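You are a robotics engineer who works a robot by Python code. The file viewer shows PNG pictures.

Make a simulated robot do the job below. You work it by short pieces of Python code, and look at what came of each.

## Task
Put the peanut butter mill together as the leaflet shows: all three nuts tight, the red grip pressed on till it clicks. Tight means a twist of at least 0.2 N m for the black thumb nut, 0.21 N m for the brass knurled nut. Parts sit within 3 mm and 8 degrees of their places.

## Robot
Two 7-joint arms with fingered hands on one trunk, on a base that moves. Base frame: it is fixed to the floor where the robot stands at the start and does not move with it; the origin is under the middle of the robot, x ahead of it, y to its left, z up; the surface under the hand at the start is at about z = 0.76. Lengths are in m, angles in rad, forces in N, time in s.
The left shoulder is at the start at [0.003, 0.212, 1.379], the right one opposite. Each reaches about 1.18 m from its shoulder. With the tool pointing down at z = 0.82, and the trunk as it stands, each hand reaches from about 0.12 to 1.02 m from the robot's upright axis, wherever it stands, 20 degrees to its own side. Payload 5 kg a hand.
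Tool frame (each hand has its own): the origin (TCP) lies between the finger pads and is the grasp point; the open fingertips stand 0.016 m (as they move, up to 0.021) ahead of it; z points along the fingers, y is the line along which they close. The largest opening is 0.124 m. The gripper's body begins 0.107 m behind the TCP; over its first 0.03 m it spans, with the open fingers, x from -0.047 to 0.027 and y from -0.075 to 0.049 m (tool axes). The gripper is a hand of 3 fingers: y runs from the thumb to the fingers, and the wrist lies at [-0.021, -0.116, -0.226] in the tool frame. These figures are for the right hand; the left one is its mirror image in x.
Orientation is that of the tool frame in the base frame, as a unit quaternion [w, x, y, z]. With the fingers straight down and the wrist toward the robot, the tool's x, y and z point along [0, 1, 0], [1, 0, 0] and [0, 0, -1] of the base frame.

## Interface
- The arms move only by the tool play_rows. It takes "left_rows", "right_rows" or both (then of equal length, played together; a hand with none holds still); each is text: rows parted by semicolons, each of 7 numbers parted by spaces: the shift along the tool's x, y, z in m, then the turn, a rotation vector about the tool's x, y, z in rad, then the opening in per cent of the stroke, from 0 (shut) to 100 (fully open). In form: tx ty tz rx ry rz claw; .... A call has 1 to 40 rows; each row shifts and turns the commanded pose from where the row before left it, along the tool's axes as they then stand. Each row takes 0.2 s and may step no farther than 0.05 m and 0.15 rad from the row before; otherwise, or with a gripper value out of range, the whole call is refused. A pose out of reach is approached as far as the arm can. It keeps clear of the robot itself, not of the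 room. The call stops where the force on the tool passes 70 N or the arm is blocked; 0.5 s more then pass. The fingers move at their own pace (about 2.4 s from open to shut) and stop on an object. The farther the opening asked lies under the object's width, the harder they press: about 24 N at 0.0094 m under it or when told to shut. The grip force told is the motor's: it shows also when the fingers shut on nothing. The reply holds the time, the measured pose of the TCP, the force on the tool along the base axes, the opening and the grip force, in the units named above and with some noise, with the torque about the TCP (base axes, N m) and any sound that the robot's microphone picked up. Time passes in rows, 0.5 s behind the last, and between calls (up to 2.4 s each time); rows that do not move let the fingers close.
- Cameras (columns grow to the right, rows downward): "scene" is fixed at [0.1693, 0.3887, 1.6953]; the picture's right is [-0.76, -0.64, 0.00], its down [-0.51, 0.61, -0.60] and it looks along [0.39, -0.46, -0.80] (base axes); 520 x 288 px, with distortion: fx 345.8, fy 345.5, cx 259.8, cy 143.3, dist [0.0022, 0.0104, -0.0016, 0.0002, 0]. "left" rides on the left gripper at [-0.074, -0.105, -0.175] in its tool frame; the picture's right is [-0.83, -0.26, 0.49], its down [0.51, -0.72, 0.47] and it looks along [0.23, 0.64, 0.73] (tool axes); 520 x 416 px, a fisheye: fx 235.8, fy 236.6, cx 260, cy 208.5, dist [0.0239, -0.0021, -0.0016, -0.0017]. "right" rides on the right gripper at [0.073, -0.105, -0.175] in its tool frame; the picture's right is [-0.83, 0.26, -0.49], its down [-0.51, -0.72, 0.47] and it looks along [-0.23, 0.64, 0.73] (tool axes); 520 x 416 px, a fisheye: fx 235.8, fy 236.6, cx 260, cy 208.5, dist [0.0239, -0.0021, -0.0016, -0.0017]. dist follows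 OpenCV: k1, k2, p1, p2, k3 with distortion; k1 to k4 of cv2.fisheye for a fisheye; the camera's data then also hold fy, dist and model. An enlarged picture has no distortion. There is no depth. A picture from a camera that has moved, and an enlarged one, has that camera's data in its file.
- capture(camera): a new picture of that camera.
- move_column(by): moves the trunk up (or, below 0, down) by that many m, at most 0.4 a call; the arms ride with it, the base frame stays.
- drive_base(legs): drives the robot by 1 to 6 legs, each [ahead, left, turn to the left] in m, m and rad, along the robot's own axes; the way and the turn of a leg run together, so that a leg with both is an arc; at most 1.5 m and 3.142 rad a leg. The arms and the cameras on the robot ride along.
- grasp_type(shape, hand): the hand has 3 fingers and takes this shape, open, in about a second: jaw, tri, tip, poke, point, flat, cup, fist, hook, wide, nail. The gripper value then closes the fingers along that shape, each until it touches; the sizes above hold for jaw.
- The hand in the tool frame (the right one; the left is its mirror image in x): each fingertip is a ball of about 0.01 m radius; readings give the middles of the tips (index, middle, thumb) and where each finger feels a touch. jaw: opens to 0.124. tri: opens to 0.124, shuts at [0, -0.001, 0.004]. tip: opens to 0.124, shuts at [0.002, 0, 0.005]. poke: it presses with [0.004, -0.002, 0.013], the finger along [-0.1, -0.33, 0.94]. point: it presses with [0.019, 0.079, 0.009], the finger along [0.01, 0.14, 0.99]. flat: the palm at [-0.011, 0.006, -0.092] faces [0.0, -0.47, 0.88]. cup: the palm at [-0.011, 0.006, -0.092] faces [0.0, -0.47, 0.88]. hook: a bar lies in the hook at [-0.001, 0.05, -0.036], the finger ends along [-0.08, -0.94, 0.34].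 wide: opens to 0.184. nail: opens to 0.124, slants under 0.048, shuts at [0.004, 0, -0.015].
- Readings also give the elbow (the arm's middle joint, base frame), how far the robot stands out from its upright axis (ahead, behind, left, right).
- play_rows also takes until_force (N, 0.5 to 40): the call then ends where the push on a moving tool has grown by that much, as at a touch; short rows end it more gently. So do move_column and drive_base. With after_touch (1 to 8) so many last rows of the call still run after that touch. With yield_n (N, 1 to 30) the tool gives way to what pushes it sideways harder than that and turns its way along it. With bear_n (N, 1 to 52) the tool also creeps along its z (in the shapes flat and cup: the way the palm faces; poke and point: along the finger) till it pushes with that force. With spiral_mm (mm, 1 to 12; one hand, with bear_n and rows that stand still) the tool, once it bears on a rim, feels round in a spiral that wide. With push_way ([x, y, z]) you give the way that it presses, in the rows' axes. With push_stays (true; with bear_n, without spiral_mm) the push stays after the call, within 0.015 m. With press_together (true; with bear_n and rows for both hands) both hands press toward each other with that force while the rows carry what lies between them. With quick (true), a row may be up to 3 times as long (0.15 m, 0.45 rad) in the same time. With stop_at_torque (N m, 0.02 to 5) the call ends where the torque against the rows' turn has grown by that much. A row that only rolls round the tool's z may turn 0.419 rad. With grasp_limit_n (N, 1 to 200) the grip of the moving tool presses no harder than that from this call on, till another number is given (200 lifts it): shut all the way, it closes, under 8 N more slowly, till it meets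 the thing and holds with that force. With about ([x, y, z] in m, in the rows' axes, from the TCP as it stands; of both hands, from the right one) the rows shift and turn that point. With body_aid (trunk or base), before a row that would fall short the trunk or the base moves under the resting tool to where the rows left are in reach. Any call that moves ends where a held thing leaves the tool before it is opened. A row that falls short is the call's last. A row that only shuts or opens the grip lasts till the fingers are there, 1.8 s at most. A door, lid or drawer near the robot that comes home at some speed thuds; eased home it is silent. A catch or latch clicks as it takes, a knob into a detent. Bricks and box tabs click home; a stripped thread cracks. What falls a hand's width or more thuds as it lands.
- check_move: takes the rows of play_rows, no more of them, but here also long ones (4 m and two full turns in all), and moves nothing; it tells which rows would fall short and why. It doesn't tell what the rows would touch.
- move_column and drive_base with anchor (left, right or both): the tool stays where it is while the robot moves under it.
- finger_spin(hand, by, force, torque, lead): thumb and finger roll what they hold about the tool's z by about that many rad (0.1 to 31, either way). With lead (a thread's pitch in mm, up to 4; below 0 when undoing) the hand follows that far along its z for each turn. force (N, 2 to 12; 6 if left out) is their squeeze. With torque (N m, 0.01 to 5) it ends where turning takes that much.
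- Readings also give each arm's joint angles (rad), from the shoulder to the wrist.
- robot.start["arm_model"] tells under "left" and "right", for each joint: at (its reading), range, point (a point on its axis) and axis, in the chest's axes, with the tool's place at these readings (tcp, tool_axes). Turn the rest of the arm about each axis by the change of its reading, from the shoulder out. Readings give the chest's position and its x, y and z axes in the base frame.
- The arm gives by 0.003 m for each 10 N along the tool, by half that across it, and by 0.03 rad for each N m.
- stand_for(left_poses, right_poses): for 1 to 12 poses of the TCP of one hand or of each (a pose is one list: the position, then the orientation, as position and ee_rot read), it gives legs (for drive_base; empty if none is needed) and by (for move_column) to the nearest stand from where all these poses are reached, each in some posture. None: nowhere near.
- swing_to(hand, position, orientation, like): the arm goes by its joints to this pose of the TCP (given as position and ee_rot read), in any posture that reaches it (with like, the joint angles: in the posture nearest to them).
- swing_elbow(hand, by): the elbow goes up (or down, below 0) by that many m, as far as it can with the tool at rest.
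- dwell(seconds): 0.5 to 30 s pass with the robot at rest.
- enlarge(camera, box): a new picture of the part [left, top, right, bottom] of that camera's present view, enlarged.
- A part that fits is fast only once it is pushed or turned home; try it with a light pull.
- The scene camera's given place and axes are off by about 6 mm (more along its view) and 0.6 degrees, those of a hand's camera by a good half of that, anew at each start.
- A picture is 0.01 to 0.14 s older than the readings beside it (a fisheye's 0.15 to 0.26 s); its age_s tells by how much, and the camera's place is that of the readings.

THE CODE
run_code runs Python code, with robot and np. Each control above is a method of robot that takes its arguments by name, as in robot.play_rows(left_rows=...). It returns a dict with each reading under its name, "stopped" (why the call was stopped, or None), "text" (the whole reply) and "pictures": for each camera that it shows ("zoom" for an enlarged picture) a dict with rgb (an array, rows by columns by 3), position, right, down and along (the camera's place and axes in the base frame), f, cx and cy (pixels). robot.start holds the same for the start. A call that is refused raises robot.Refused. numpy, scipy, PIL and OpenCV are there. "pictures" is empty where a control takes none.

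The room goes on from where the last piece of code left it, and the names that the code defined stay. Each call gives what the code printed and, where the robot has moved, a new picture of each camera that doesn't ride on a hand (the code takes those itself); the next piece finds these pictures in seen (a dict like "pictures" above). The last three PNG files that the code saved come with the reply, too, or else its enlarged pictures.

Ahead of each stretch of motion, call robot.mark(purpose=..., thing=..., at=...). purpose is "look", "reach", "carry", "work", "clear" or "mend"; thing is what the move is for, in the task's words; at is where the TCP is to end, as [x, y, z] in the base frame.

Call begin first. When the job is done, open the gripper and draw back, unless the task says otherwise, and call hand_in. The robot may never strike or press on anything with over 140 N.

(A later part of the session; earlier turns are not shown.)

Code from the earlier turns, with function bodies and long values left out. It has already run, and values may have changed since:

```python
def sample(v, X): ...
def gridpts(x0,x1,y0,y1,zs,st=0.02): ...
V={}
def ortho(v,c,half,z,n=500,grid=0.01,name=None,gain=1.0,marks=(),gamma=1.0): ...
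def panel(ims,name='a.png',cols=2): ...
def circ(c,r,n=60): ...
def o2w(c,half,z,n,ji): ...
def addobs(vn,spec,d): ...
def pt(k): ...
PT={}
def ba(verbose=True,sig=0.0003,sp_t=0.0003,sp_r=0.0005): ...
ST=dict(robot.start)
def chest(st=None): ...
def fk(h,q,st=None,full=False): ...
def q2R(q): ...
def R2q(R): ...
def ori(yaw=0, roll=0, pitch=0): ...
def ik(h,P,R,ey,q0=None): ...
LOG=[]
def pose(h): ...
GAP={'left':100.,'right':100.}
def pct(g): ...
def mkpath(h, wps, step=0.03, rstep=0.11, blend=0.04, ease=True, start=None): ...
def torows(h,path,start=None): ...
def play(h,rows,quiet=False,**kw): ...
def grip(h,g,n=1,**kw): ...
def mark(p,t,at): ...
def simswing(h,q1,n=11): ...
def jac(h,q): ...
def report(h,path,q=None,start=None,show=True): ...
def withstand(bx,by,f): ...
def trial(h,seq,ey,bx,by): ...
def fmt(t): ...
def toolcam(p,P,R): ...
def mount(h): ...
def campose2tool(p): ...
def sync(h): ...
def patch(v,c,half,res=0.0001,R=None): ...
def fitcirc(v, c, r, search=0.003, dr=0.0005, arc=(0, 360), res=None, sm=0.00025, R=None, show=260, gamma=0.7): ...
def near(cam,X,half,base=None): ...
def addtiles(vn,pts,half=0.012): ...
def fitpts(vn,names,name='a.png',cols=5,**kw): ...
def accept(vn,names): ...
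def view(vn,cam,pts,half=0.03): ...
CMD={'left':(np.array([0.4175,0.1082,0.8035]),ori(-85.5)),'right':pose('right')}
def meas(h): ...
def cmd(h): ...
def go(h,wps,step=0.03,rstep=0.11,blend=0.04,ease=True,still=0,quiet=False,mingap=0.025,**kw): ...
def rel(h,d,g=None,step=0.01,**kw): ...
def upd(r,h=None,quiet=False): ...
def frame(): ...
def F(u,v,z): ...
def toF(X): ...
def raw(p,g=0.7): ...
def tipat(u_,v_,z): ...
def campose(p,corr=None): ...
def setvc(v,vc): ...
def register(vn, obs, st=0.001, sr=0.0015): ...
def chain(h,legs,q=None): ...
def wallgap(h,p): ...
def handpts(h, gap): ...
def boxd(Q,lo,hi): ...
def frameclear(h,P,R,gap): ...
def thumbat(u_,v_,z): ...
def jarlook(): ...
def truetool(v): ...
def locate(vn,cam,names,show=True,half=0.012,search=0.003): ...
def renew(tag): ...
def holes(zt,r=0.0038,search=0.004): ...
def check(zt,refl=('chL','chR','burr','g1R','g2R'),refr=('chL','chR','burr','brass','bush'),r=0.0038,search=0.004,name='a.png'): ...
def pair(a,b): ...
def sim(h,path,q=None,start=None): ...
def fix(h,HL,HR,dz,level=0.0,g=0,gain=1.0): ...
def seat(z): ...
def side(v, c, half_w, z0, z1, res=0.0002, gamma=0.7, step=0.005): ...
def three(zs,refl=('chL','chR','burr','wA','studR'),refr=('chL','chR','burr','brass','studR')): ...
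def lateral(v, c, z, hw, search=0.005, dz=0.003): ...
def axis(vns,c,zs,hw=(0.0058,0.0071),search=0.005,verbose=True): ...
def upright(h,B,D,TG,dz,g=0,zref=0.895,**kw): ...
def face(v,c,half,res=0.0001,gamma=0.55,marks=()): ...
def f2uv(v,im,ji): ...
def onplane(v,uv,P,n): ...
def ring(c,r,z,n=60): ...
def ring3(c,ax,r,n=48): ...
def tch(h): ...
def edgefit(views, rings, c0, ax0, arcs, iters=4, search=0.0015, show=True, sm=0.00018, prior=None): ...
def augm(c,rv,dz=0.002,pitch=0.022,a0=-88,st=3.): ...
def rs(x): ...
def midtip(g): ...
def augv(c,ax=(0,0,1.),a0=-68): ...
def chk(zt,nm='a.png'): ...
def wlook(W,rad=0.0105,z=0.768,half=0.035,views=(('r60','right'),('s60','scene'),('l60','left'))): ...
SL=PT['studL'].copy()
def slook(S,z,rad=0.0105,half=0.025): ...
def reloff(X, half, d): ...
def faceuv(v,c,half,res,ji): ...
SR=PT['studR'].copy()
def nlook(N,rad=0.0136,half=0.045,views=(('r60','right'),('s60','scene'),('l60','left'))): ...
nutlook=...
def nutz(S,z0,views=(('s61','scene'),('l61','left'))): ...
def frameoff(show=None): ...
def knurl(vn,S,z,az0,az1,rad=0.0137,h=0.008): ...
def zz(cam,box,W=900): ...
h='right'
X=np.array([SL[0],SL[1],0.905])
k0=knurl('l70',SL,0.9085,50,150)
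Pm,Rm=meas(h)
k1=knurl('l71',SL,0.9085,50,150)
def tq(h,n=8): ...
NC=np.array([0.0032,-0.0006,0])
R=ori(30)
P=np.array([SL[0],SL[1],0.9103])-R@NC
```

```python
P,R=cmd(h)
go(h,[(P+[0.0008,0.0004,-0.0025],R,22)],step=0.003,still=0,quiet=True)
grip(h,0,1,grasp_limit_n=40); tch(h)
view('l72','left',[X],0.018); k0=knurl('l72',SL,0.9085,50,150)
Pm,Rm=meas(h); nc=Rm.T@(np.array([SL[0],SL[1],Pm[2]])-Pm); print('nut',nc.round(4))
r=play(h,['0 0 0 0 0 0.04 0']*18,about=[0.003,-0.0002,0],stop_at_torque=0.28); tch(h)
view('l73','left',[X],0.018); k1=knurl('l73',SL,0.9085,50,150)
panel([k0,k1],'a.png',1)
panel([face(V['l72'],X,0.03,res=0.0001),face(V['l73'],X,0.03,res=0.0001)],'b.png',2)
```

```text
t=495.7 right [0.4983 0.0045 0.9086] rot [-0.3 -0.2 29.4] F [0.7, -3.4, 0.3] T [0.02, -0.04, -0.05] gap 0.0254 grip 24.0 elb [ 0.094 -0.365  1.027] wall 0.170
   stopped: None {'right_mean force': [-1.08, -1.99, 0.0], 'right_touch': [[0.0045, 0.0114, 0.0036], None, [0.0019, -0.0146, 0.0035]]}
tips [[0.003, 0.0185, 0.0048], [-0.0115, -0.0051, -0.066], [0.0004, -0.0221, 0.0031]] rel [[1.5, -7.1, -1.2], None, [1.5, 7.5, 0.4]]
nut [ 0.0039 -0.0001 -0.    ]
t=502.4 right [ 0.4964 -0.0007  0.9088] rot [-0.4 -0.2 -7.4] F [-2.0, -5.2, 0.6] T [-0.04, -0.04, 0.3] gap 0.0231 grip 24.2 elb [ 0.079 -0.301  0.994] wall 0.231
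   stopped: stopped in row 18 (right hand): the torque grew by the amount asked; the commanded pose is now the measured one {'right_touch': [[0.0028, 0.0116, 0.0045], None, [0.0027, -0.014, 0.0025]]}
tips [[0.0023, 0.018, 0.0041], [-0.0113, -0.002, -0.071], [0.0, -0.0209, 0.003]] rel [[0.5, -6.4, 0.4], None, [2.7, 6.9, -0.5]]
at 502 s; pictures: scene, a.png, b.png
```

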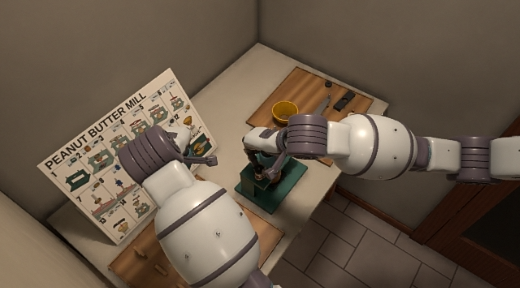

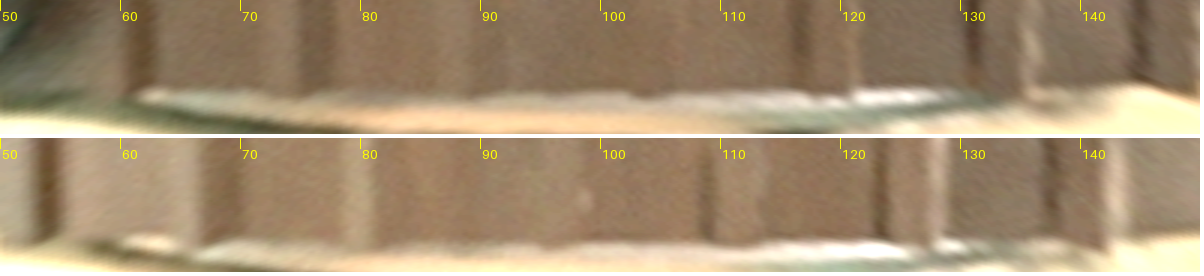

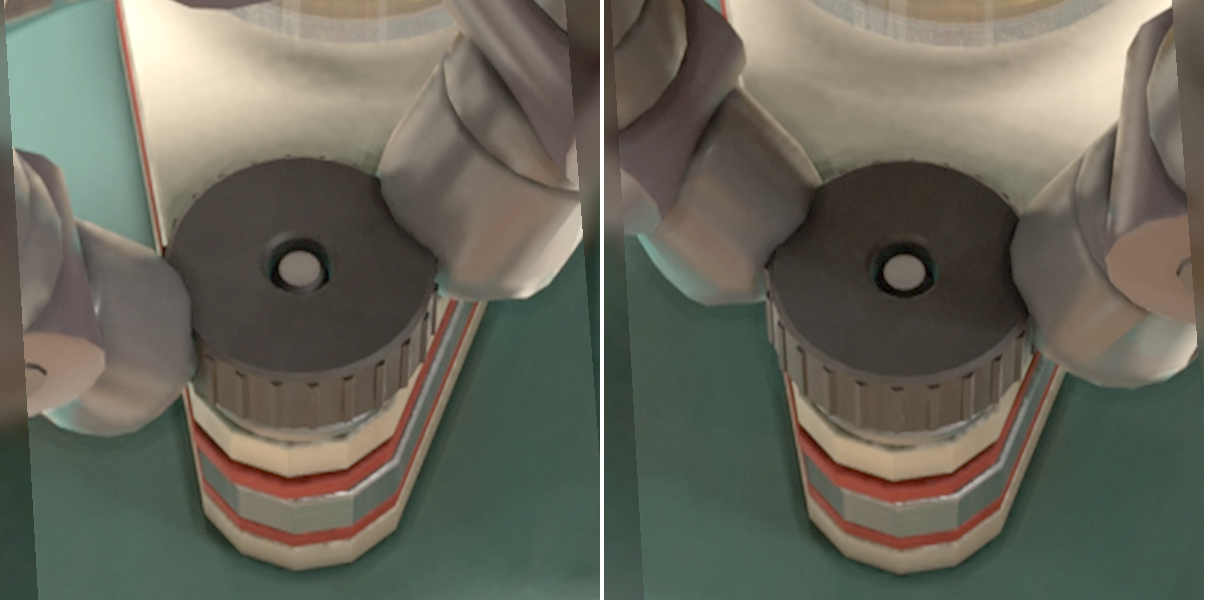

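```python
CMD[h]=meas(h)
mark('clear','left black thumb nut',[0.497,0.004,0.93])
grip(h,28,1)
NB=np.array(PT['nutB'])
view('s70','scene',[NB],0.06); addtiles('s70',[NB],0.02)
panel([ortho(V['s70'],NB,0.06,0.768,n=700,gamma=.7,marks=[ring(NB,.0136,NB[2])])],'a.png',1)
print(meas(h)[0])
for yw in(-30,-40,-55):
    Rn=ori(yw); Pn=np.array([NB[0],NB[1],0.7826])
    p=mkpath(h,[([0.497,0.012,0.97],ori(0),28),([0.50,0.0,1.06],ori(0),28),([0.53,-0.15,1.06],ori(-10),26),(Pn+[0,0.03,0.10],Rn,24),(Pn+[0,0,0.03],Rn,24)],start=cmd(h))
    report(h,p,start=cmd(h))
```

```text
t=504.6 right [ 0.4969 -0.0006  0.9088] rot [-0.4 -0.2 -7.5] F [-0.6, -0.5, -0.6] T [0.01, 0.0, 0.02] gap 0.0378 grip 0.0 elb [ 0.084 -0.301  0.996] wall 0.232
   stopped: None {'right_mean force': [-1.31, -3.34, 0.33]}
[ 0.4969 -0.0006  0.9088]
  sim: rows 27 elbow gap 0.046 wrist gap 0.065 joint margin 0.26 end elbow [ 0.041 -0.476  1.048] q [ 0.66  0.58 -0.34  1.19  0.27 -1.08  0.68]
  sim: rows 27 elbow gap 0.062 wrist gap 0.083 joint margin 0.26 end elbow [ 0.05  -0.463  1.044] q [ 0.67  0.55 -0.34  1.19  0.16 -1.17  0.86]
  sim: rows 27 elbow gap 0.087 wrist gap 0.107 joint margin 0.26 end elbow [ 0.068 -0.44   1.043] q [ 0.71  0.49 -0.34  1.14  0.02 -1.3   1.1 ]
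at 505 s; pictures: scene, a.png
```

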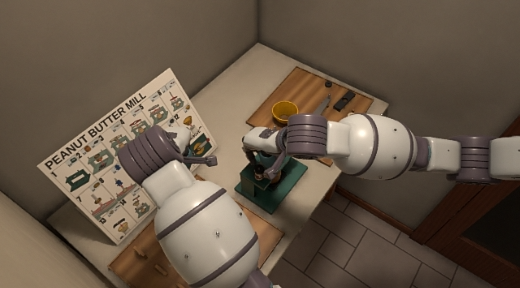

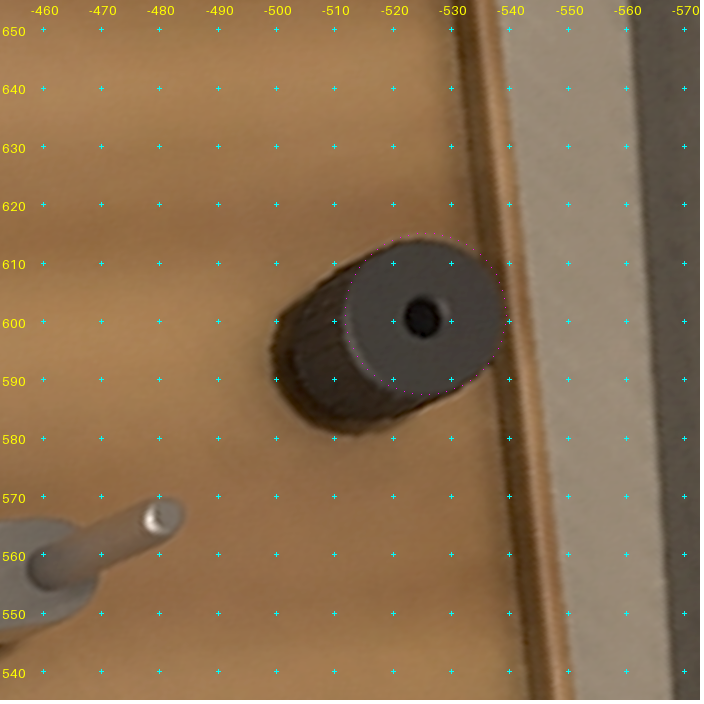

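```python
Rn=ori(-27); TCn=np.array([0.001,-0.0005,0]); Pn=np.array([NB[0],NB[1],0.7826])-Rn@TCn
wps=[([0.497,0.012,0.95],ori(-3),28),([0.503,0.005,1.07],ori(-3),28),([0.535,-0.16,1.06],ori(-12),26),(Pn+[0,0.02,0.11],Rn,24),(Pn+[0,0,0.03],Rn,24)]
p=mkpath(h,wps,step=[0.02,0.035,0.04,0.04,0.025],start=cmd(h)); report(h,p,start=cmd(h))
mark('reach','second black thumb nut',Pn)
go(h,wps,step=[0.02,0.035,0.04,0.04,0.025],still=2)
nlook(NB)
```

```text
sim: rows 24 elbow gap 0.032 wrist gap 0.058 joint margin 0.23 end elbow [ 0.039 -0.484  1.053] q [ 0.66  0.6  -0.36  1.19  0.33 -1.05  0.63]
t=510.0 right [ 0.5866 -0.5134  0.8125] rot [ -0.1   0.1 -27.5] F [0.0, -0.8, -0.2] T [0.01, -0.01, -0.03] gap 0.0284 grip 0.0 elb [ 0.033 -0.492  1.054] wall 0.032
   stopped: None {'right_mean force': [0.05, -0.44, 0.28]}
   meas-cmd mm [-8.6  0.3 -0.1] deg [-0.06  0.1  -0.48]
in tool (read) [ 4.8  7.3 31.3] (cmd) [ 1.  -0.5 31.4] [[0.0014, 0.0246, 0.0058], [-0.0121, -0.0035, -0.0567], [0.0013, -0.026, 0.0036]]
at 510 s; pictures: scene, a.png
```

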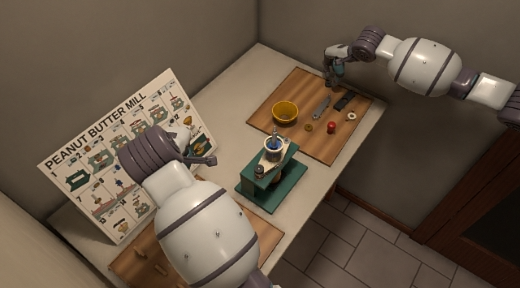

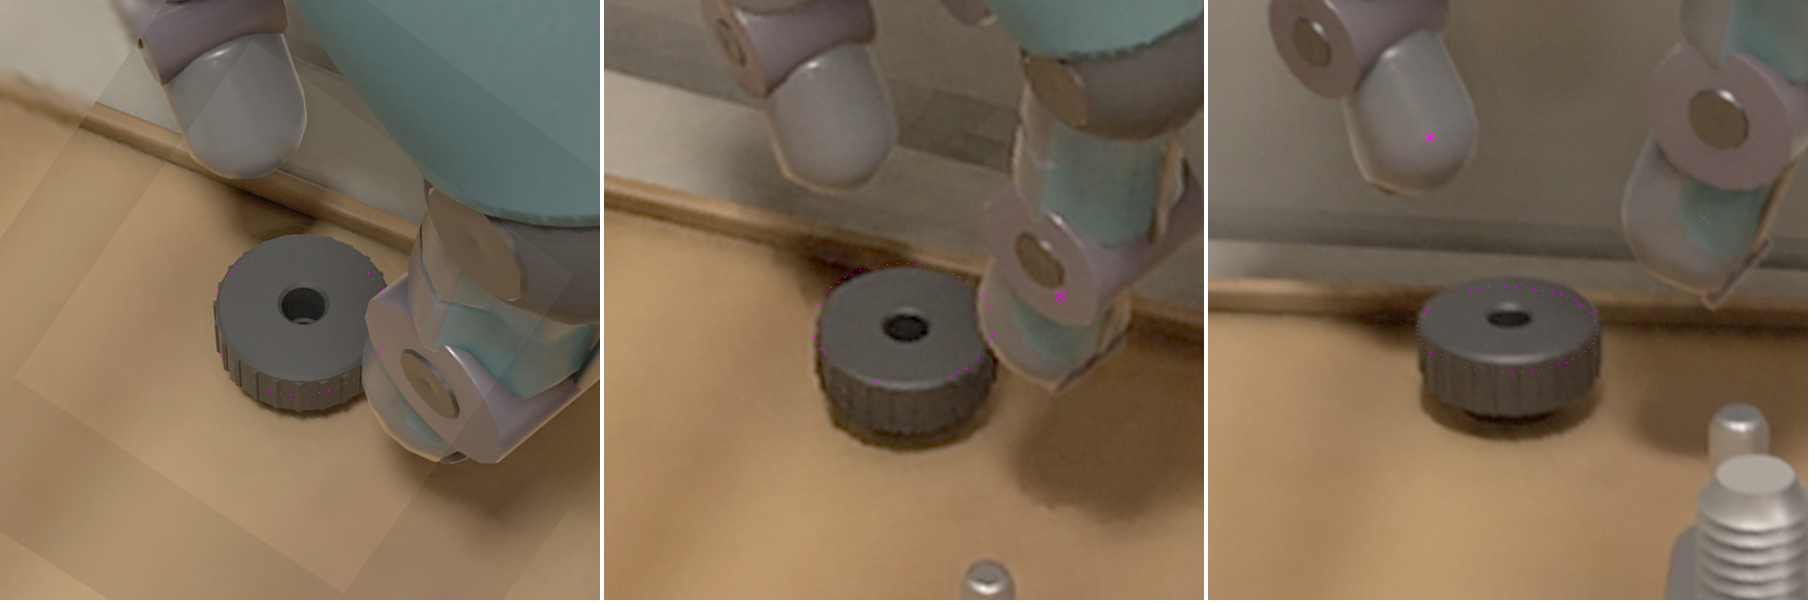

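```python
CMD[h]=(meas(h)[0],ori(-27.5))
Rn=ori(-27.5); Pn=np.array([NB[0],NB[1]-0.0003,0.7826])-Rn@TCn
go(h,[(Pn+[0,0,0.020],Rn,24),(Pn+[0,0,0.0005],Rn,24)],step=0.008,blend=0.005,still=2,until_force=4,mingap=0.015)
nlook(NB,half=0.035)
```

```text
t=512.0 right [ 0.5975 -0.5136  0.7829] rot [ -0.1  -0.1 -27.5] F [-0.4, 0.5, 1.0] T [-0.01, -0.04, 0.04] gap 0.0284 grip 0.1 elb [ 0.042 -0.478  1.049] wall 0.048
   stopped: None {'right_mean force': [0.41, -0.37, 0.74], 'right_touch': [[0.0059, 0.0281, 0.017], None, None]}
   meas-cmd mm [ 2.3  0.4 -0.2] deg [-0.1  -0.06  0.02]
in tool (read) [-0.1 -2.5  1.7] (cmd) [ 1.3 -0.6  1.9] [[0.0014, 0.0246, 0.0058], [-0.0121, -0.0035, -0.0567], [0.0013, -0.026, 0.0036]]
at 512 s; pictures: scene, a.png
```

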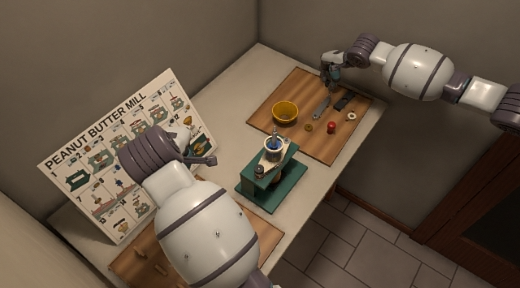

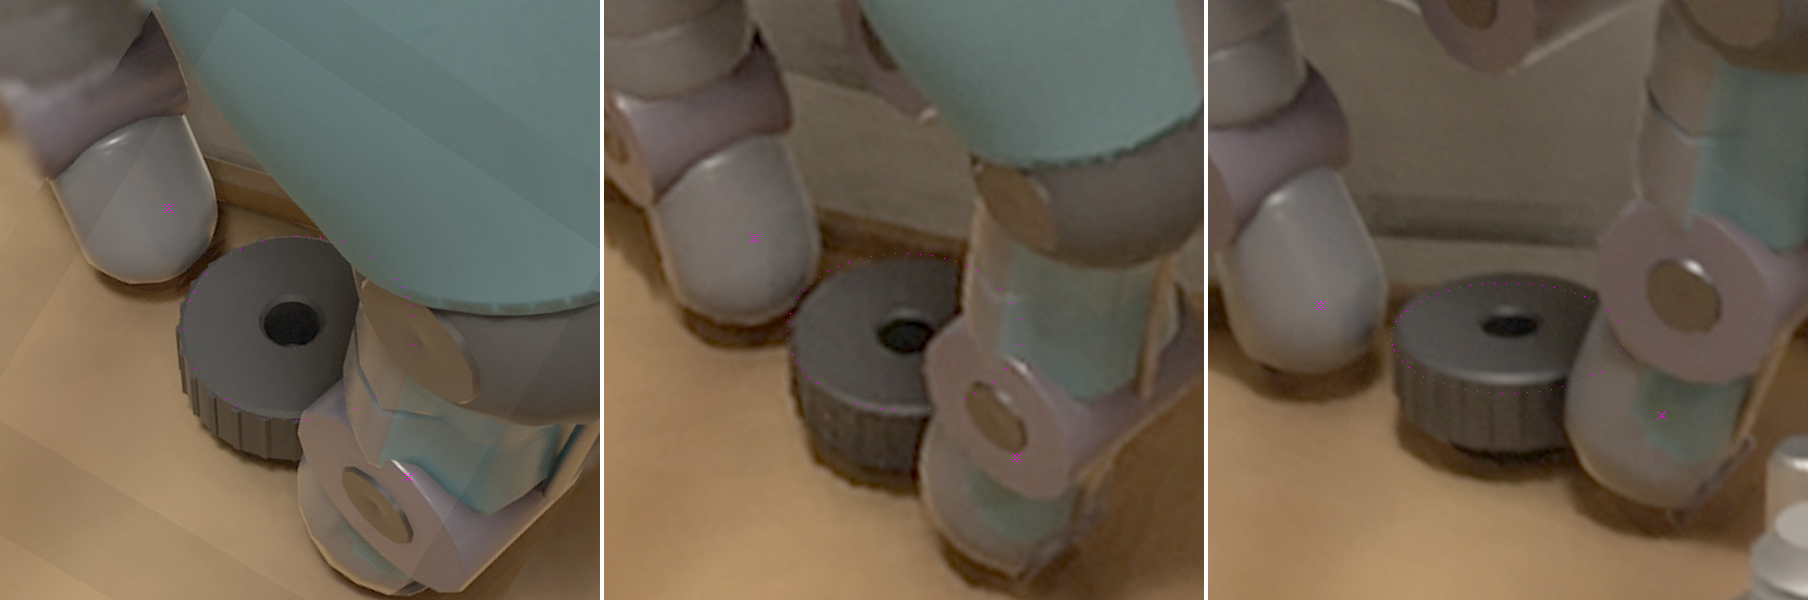

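```python
P,R=cmd(h)
go(h,[(P+[-0.0025,0,0.0003],R,21)],step=0.003,quiet=True,mingap=0.015)
grip(h,0,1,grasp_limit_n=6); tch(h); Pg=meas(h)[0].copy()
mark('carry','second black thumb nut',[SR[0],SR[1],0.916])
rel(h,[0,0,0.03],step=0.01,still=1,mingap=0.015); tch(h)
N1=NB+(meas(h)[0]-Pg); nlook(N1,half=0.035)
```

```text
t=513.5 right [ 0.5952 -0.5125  0.7831] rot [ -0.2   0.  -27.5] F [0.5, 0.6, -0.1] T [0.0, 0.03, -0.01] gap 0.0224 grip 6.5 elb [ 0.041 -0.477  1.048] wall 0.049
   stopped: stopped in row 1 (right hand): the held thing left the tool; the commanded pose is now the measured one {'right_mean force': [0.17, -0.53, -0.19], 'right_touch': [[0.0011, 0.0127, 0.0048], None, [-0.0019, -0.0133, 0.0037]]}
tips [[0.0019, 0.0211, 0.0043], [-0.0122, -0.0046, -0.0644], [0.0006, -0.0212, 0.0027]] rel [[-0.8, -8.4, 0.5], None, [-2.5, 7.9, 1.0]]
t=514.8 right [ 0.594  -0.5124  0.8137] rot [ -0.1   0.1 -27.5] F [-0.8, -0.5, 0.0] T [0.0, 0.03, 0.02] gap 0.0231 grip 5.8 elb [ 0.041 -0.486  1.056] wall 0.041
   stopped: None {'right_touch': [[0.0009, 0.0126, 0.0045], None, [-0.0025, -0.0134, 0.0045]]}
   meas-cmd mm [1.3 1.6 0.3] deg [-0.06  0.1   0.02]
tips [[0.002, 0.0191, 0.0048], [-0.0122, -0.0035, -0.0697], [-0.0002, -0.0224, 0.0034]] rel [[-1.1, -6.5, -0.3], None, [-2.3, 9.0, 1.1]]
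in tool (read) [-0.   0.   1.9] (cmd) [2.  0.5 1.6] [[0.002, 0.0191, 0.0048], [-0.0122, -0.0035, -0.0697], [-0.0002, -0.0224, 0.0034]]
at 515 s; pictures: scene, a.png
```

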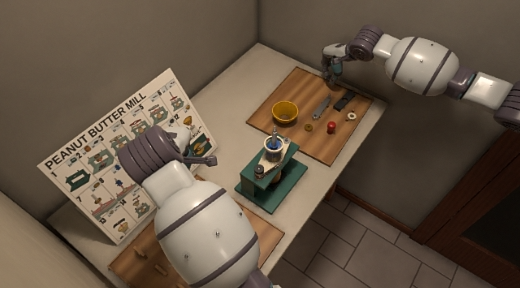

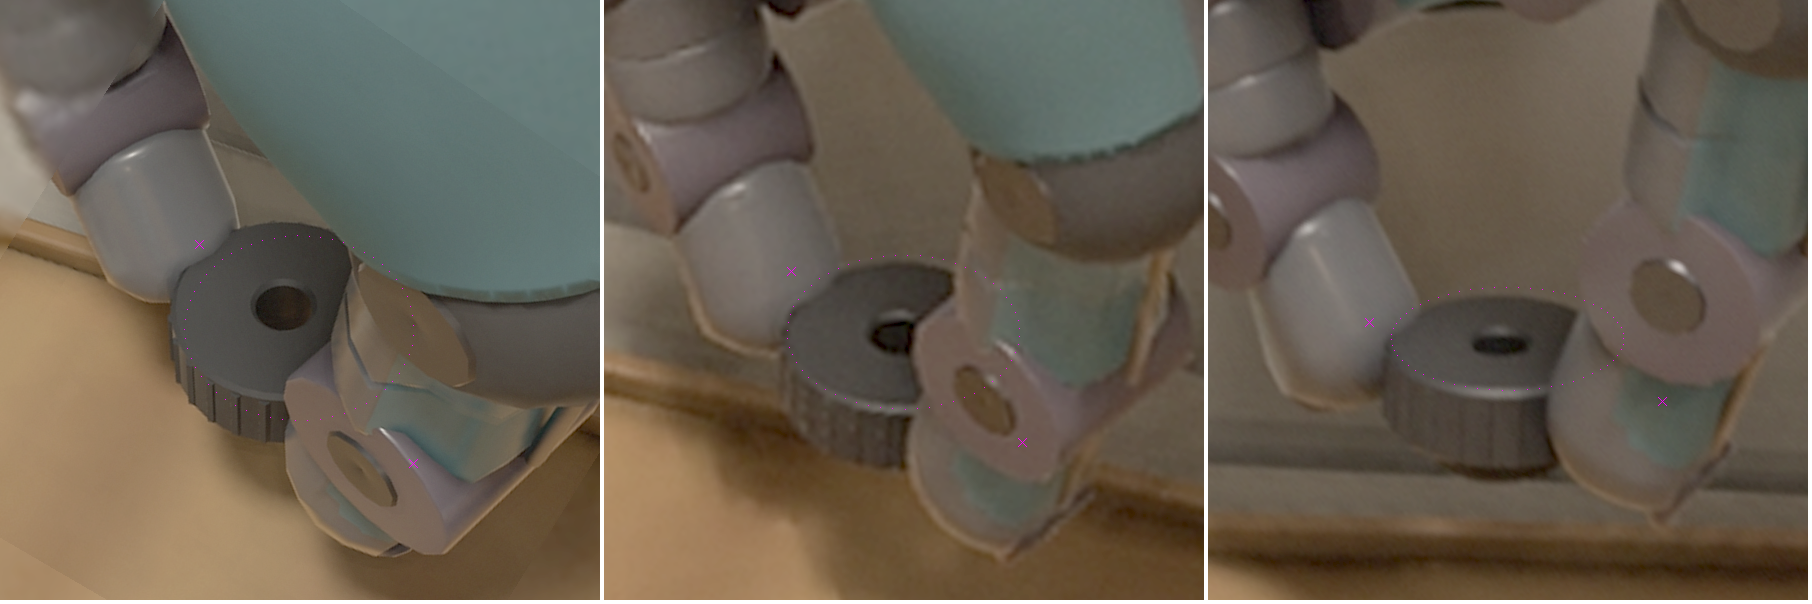

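```python
CMD[h]=(np.array([0.5948,-0.5125,0.8133]),ori(-27.5))
NO=np.array([0.0003,-0.0003,0])
R1=ori(20); P1=np.array([SR[0],SR[1],0.933])-R1@NO
wps=[([0.585,-0.49,0.90],ori(-27.5),0),([0.53,-0.27,0.975],ori(-5),0),(P1+[0,-0.012,0.03],R1,0),(P1,R1,0)]
stp=[0.025,0.035,0.03,0.012]
p=mkpath(h,wps,step=stp,start=cmd(h)); report(h,p,start=cmd(h))
go(h,wps,step=stp,still=3,mingap=0.015); tch(h)
nutlook(SR,meas(h)[0][2]-0.002)
```

```text
sim: rows 19 elbow gap 0.023 wrist gap 0.064 joint margin 0.57 end elbow [ 0.06  -0.431  1.032] q [ 0.69  0.49 -0.62  1.76  0.54 -1.31  0.33]
t=519.3 right [ 0.5051 -0.1229  0.9321] rot [-0.1  0.1 20. ] F [-0.4, -1.2, 0.6] T [-0.01, -0.03, 0.0] gap 0.0203 grip 5.7 elb [ 0.058 -0.431  1.03 ] wall 0.098
   stopped: None {'right_mean force': [-0.12, -0.19, -0.4], 'right_touch': [[0.0015, 0.0134, 0.0047], None, [-0.0014, -0.0133, 0.0047]]}
   meas-cmd mm [ 0.3  1.  -0.9] deg [-0.09  0.07 -0.05]
tips [[0.0019, 0.0201, 0.006], [-0.0122, -0.0019, -0.0709], [0.0003, -0.0211, 0.0042]] rel [[-0.4, -6.7, -1.3], None, [-1.7, 7.8, 0.5]]
at 519 s; pictures: scene, a.png
```

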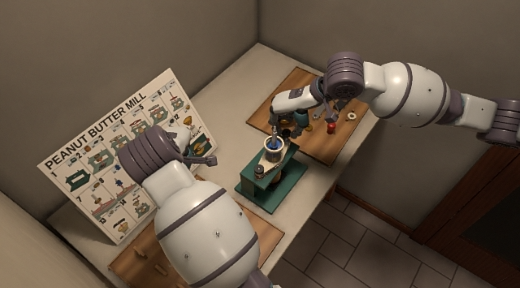

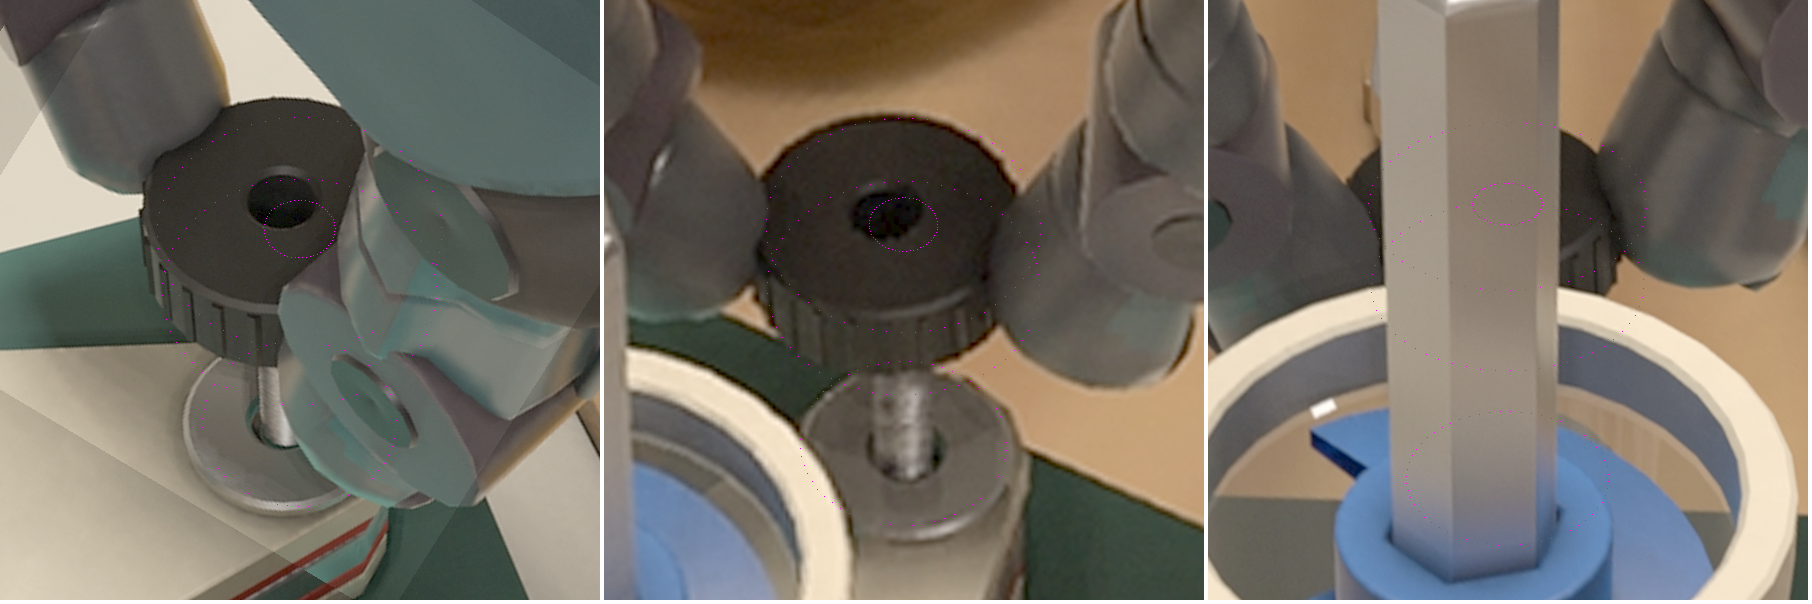

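```python
rel(h,[-0.002,0.0,-0.005],step=0.004,still=3,mingap=0.015)
nutlook(SR,meas(h)[0][2]-0.0015)
```

```text
t=520.6 right [ 0.5034 -0.1233  0.9251] rot [-0.1  0.1 20. ] F [-0.3, 0.5, -0.4] T [0.0, -0.02, -0.02] gap 0.0203 grip 6.3 elb [ 0.054 -0.431  1.029] wall 0.097
   stopped: None {'right_mean force': [0.54, -0.05, -0.12], 'right_touch': [[0.001, 0.0141, 0.0053], None, [-0.0016, -0.0133, 0.0037]]}
   meas-cmd mm [ 0.6  0.6 -2.9] deg [-0.09  0.07 -0.05]
at 521 s; pictures: scene, a.png
```

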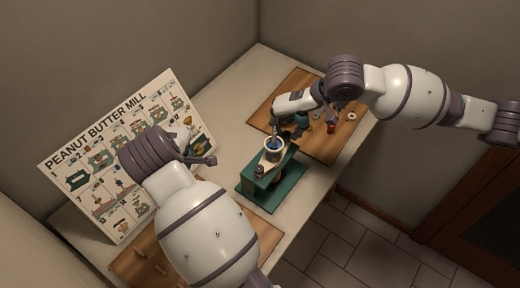

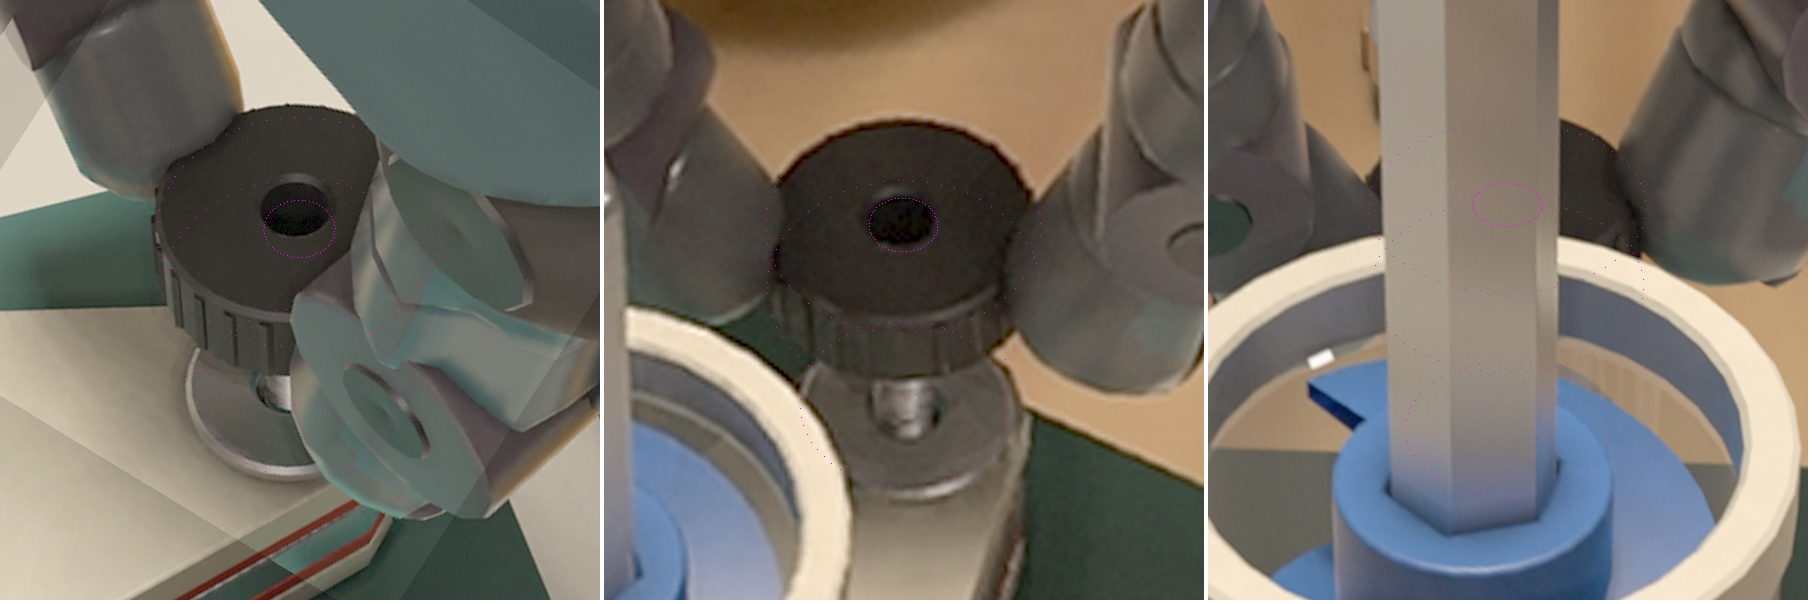

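```python
rel(h,[0,0.0002,-0.013],step=0.001,ease=False,until_force=1.8,mingap=0.015); tch(h)
nutlook(SR,meas(h)[0][2]-0.0015)
```

```text
t=524.0 right [ 0.5037 -0.1236  0.9149] rot [ 0.   0.2 20.1] F [-1.6, 1.9, -1.4] T [-0.01, -0.03, 0.04] gap 0.0212 grip 5.7 elb [ 0.053 -0.431  1.024] wall 0.097
   stopped: stopped in row 14 (right hand): the force on the tool changed by as much as was asked; the commanded pose now lies on the row's line, as far along as the tool got {'right_touch': [[0.0011, 0.0132, 0.0051], None, [-0.0013, -0.0129, 0.0045]]}
   meas-cmd mm [ 0.9  0.1 -0.1] deg [-0.03  0.16  0.11]
tips [[0.0021, 0.0186, 0.0054], [-0.0122, -0.0019, -0.0709], [-0.0005, -0.0219, 0.0039]] rel [[-1.0, -5.4, -0.3], None, [-0.8, 9.0, 0.6]]
at 524 s; pictures: scene, a.png
```

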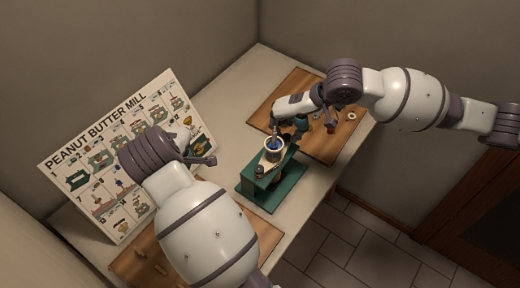

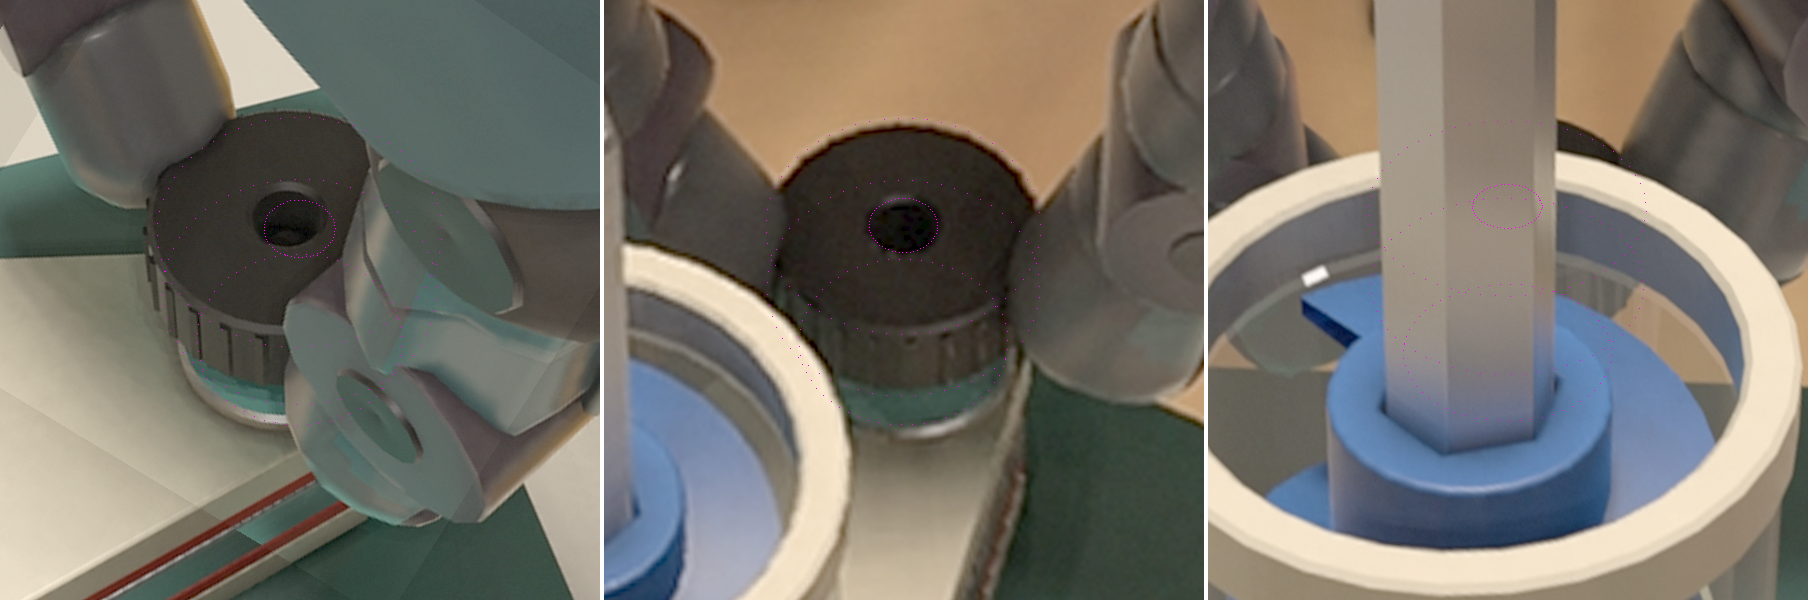

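```python
mark('work','second black thumb nut',[SR[0],SR[1],0.910])
r=robot.finger_spin(hand='right',by=9,lead=1.25,torque=0.08); upd(r,h); print(r.get('fingers rolled'),r.get('strokes'))
print(ST['right_fingertips'])
nutz(SR,0.911,views=(('s61','scene'),('r61','right')))
```

```text
t=552.3 right [ 0.5033 -0.1236  0.9134] rot [ 0.1  0.1 20. ] F [0.4, -0.1, -0.8] T [0.0, 0.03, 0.0] gap 0.0266 grip 0.0 elb [ 0.051 -0.431  1.026] wall 0.097
   stopped: None {'fingers rolled': 9.023, 'strokes': 14}
9.023 14
[[0.008, 0.024, 0.0047], [-0.0133, -0.0038, -0.0619], [-0.0059, -0.0251, 0.003]]
nut top z [0.9107, 0.911]
at 552 s; pictures: scene, a.png
```

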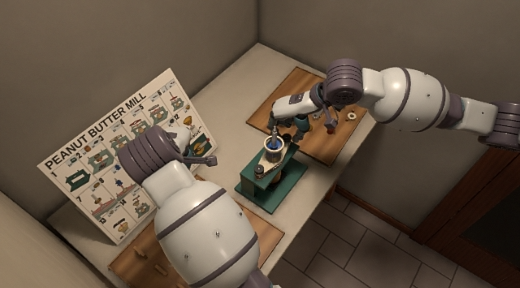

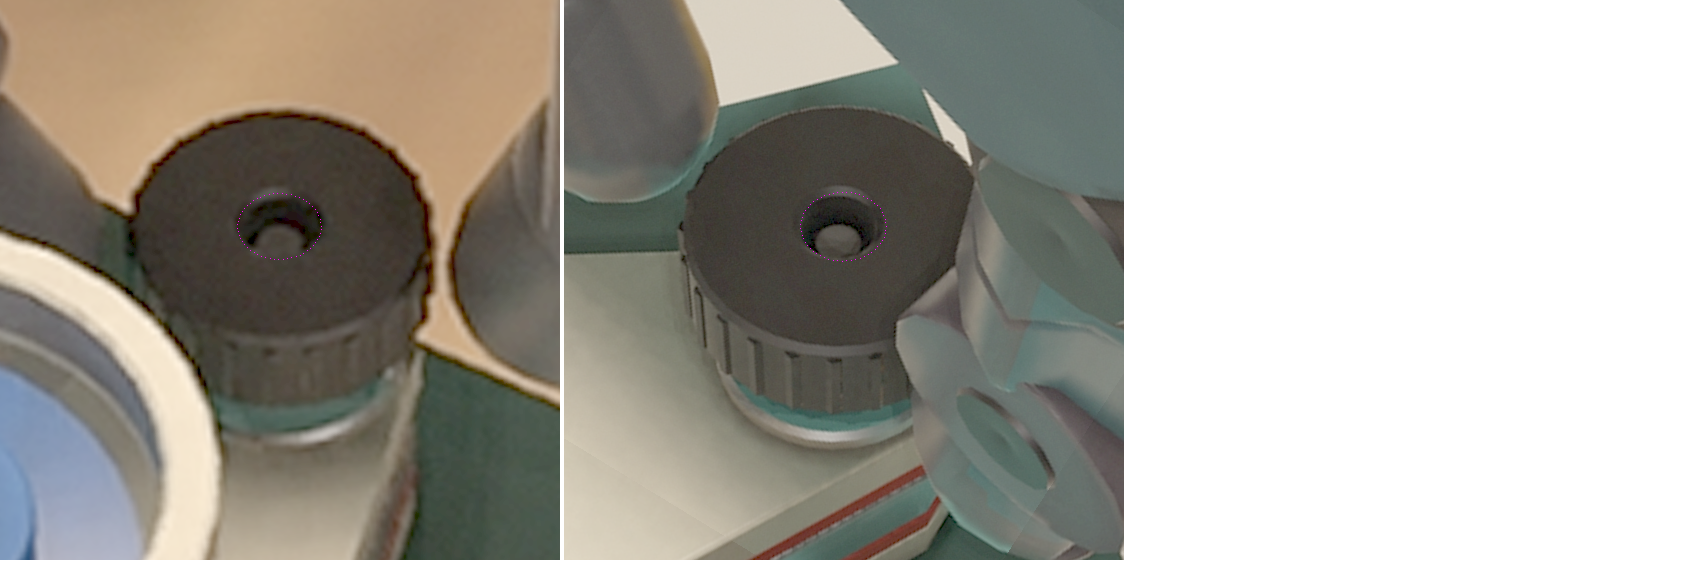

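```python
CMD[h]=(meas(h)[0],ori(20)); GAP[h]=pct(0.029)
go(h,[(cmd(h)[0]+[0.0003,-0.0003,-0.002],None,24)],step=0.003,quiet=True)
r=robot.finger_spin(hand='right',by=14,lead=1.25,torque=0.08); upd(r,h); print(r.get('fingers rolled'),r.get('strokes'))
print(ST['right_fingertips'])
nutz(SR,0.909,views=(('s61','scene'),('r61','right')))
```

```text
t=577.3 right [ 0.503  -0.1252  0.9126] rot [ 0.1  0.1 20. ] F [0.9, 0.3, -0.1] T [-0.02, -0.02, 0.0] gap 0.0315 grip 0.0 elb [ 0.054 -0.432  1.025] wall 0.096
   stopped: the twist at the wrist rose to the torque asked for {'right_mean force': [-0.29, -0.12, -0.08], 'fingers rolled': 7.906, 'strokes': 11}
7.906 11
[[0.0023, 0.0261, 0.0051], [-0.0124, -0.004, -0.0605], [-0.0001, -0.0265, 0.004]]
nut top z [0.9102, 0.9086]
at 577 s; pictures: scene, a.png
```

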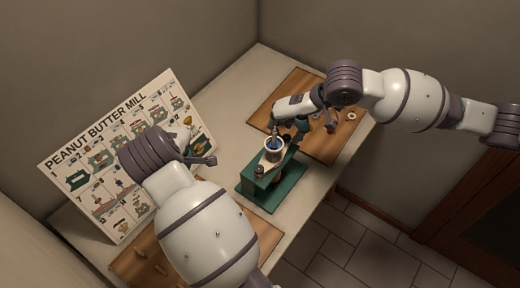

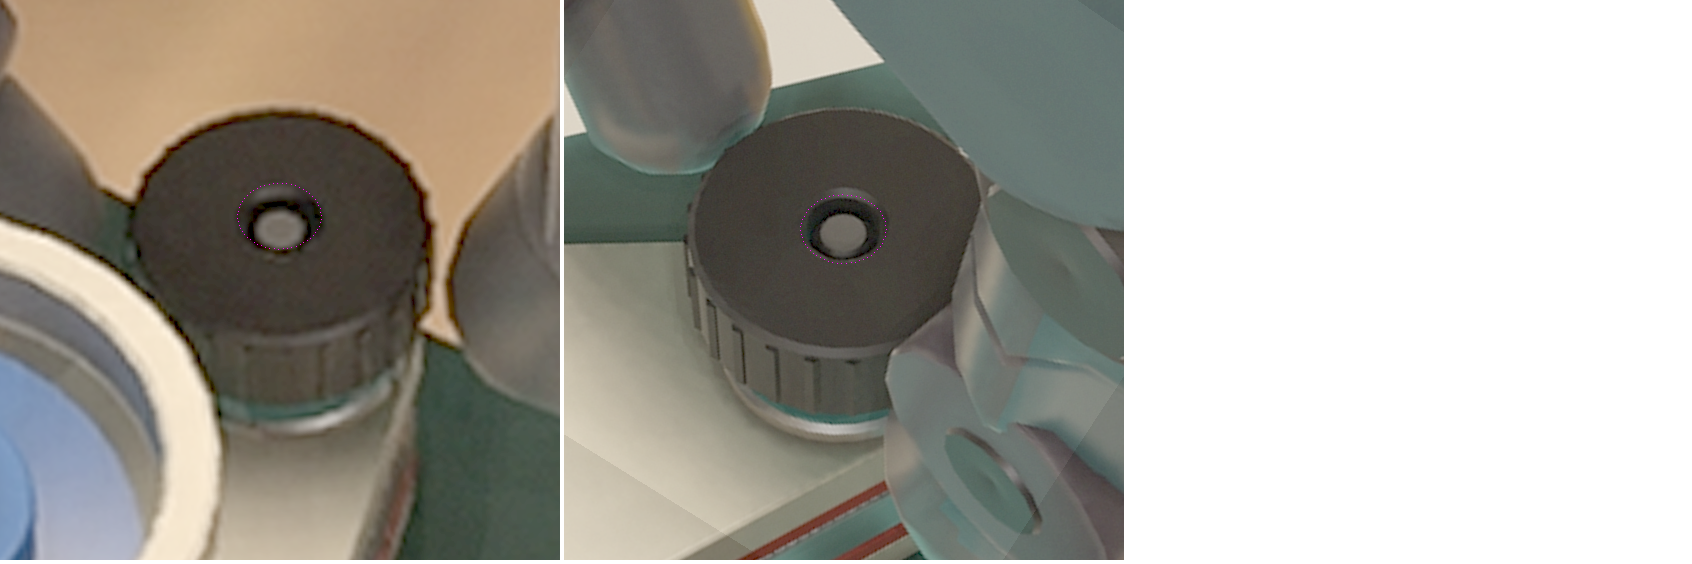

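```python
CMD[h]=(meas(h)[0],ori(20)); GAP[h]=25
NC=np.array([0.0018,-0.0006,0]); R=ori(40); P=np.array([SR[0]-0.0003,SR[1],0.9085])-R@NC
p=mkpath(h,[(P,R,23)],start=cmd(h)); report(h,p,start=cmd(h))
go(h,[(P,R,23)],rstep=0.12,still=1,mingap=0.015)
X=np.array([SR[0],SR[1],0.905]); print('nut in tool',(meas(h)[1].T@(X-meas(h)[0])*1000).round(1))
nutlook(SR,0.909,views=(('r61','right'),('s61','scene')))
```

```text
sim: rows 5 elbow gap 0.081 wrist gap 0.326 joint margin 0.75 end elbow [ 0.066 -0.449  1.047] q [ 0.72  0.53 -0.66  1.66  0.82 -1.18 -0.07]
t=578.9 right [ 0.5071 -0.1237  0.9085] rot [-0.2 -0.1 39.9] F [-0.4, -0.2, 0.7] T [-0.01, 0.01, 0.01] gap 0.0301 grip 0.0 elb [ 0.065 -0.451  1.048] wall 0.079
   stopped: None {'right_touch': [None, None, [0.0004, -0.0166, 0.0035]]}
   meas-cmd mm [1.3 1.  0. ] deg [-0.2  -0.16 -0.05]
nut in tool [ 1.7 -2.1  3.5]
at 579 s; pictures: scene, a.png
```

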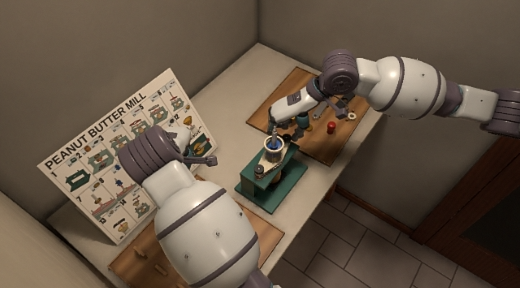

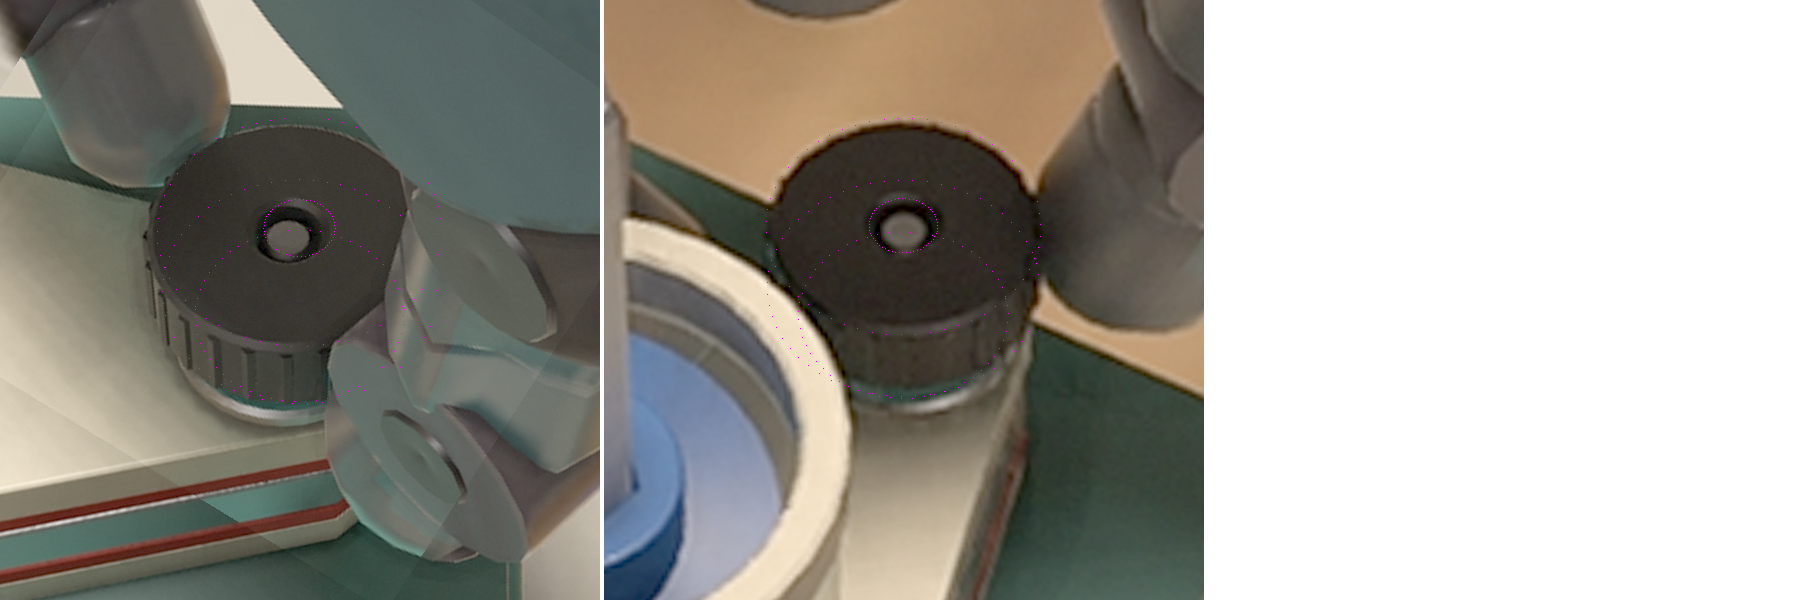

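```python
play(h,['0 -0.0012 0 0 0 0 20'],quiet=True,grasp_limit_n=40)
grip(h,0,1); tch(h)
view('s72','scene',[X],0.018); k0=knurl('s72',SR,0.9085,80,170)
Pm,Rm=meas(h); nc=Rm.T@(np.array([SR[0],SR[1],Pm[2]])-Pm); print('nut',nc.round(4))
r=play(h,['0 0 0 0 0 0.05 0']*28,about=[0.0015,-0.0006,0],stop_at_torque=0.28); tch(h)
Pm,Rm=meas(h); print('nut',(Rm.T@(np.array([SR[0],SR[1],Pm[2]])-Pm)).round(4))
view('s73','scene',[X],0.018); view('r73','right',[X],0.03); view('l73','left',[X+[0,0.03,0.05]],0.09)
panel([face(V['s73'],X,0.03,res=0.0001),face(V['r73'],X,0.03,res=0.0001),face(V['l73'],X+[0,0.03,0.05],0.09,res=0.0003)],'b.png',3)
```

```text
t=580.8 right [ 0.5017 -0.1226  0.907 ] rot [-0.2  0.1 39.9] F [-4.7, 4.3, 1.2] T [0.01, -0.02, 0.01] gap 0.0204 grip 24.1 elb [ 0.062 -0.453  1.046] wall 0.077
   stopped: None {'right_mean force': [-2.51, 1.21, 3.76], 'right_touch': [[0.0028, 0.0118, 0.0024], None, [0.0008, -0.0136, 0.0028]]}
tips [[0.0034, 0.0154, 0.0035], [-0.0122, -0.0036, -0.0702], [0.0008, -0.0185, 0.0027]] rel [[-0.6, -3.6, -1.1], None, [0.0, 4.9, 0.1]]
nut [-0.0026  0.0014  0.    ]
t=589.9 right [ 0.5034 -0.1142  0.9024] rot [  2.2   0.4 -28.8] F [2.7, -0.1, -9.8] T [0.27, 0.14, 1.15] gap 0.0 grip 23.9 elb [ 0.048 -0.323  0.98 ] wall 0.204
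   stopped: stopped in row 27 (right hand): the torque grew by the amount asked; the commanded pose is now the measured one {'right_touch': [[0.0098, -0.0122, -0.0083], None, None]}
tips [[0.0076, -0.0135, -0.0041], [-0.0139, -0.0003, -0.0721], [-0.0069, 0.0068, -0.0045]] rel [[2.2, 1.3, -4.2], None, None]
nut [-0.0079  0.0055 -0.0004]
at 591 s; pictures: scene, b.png
```

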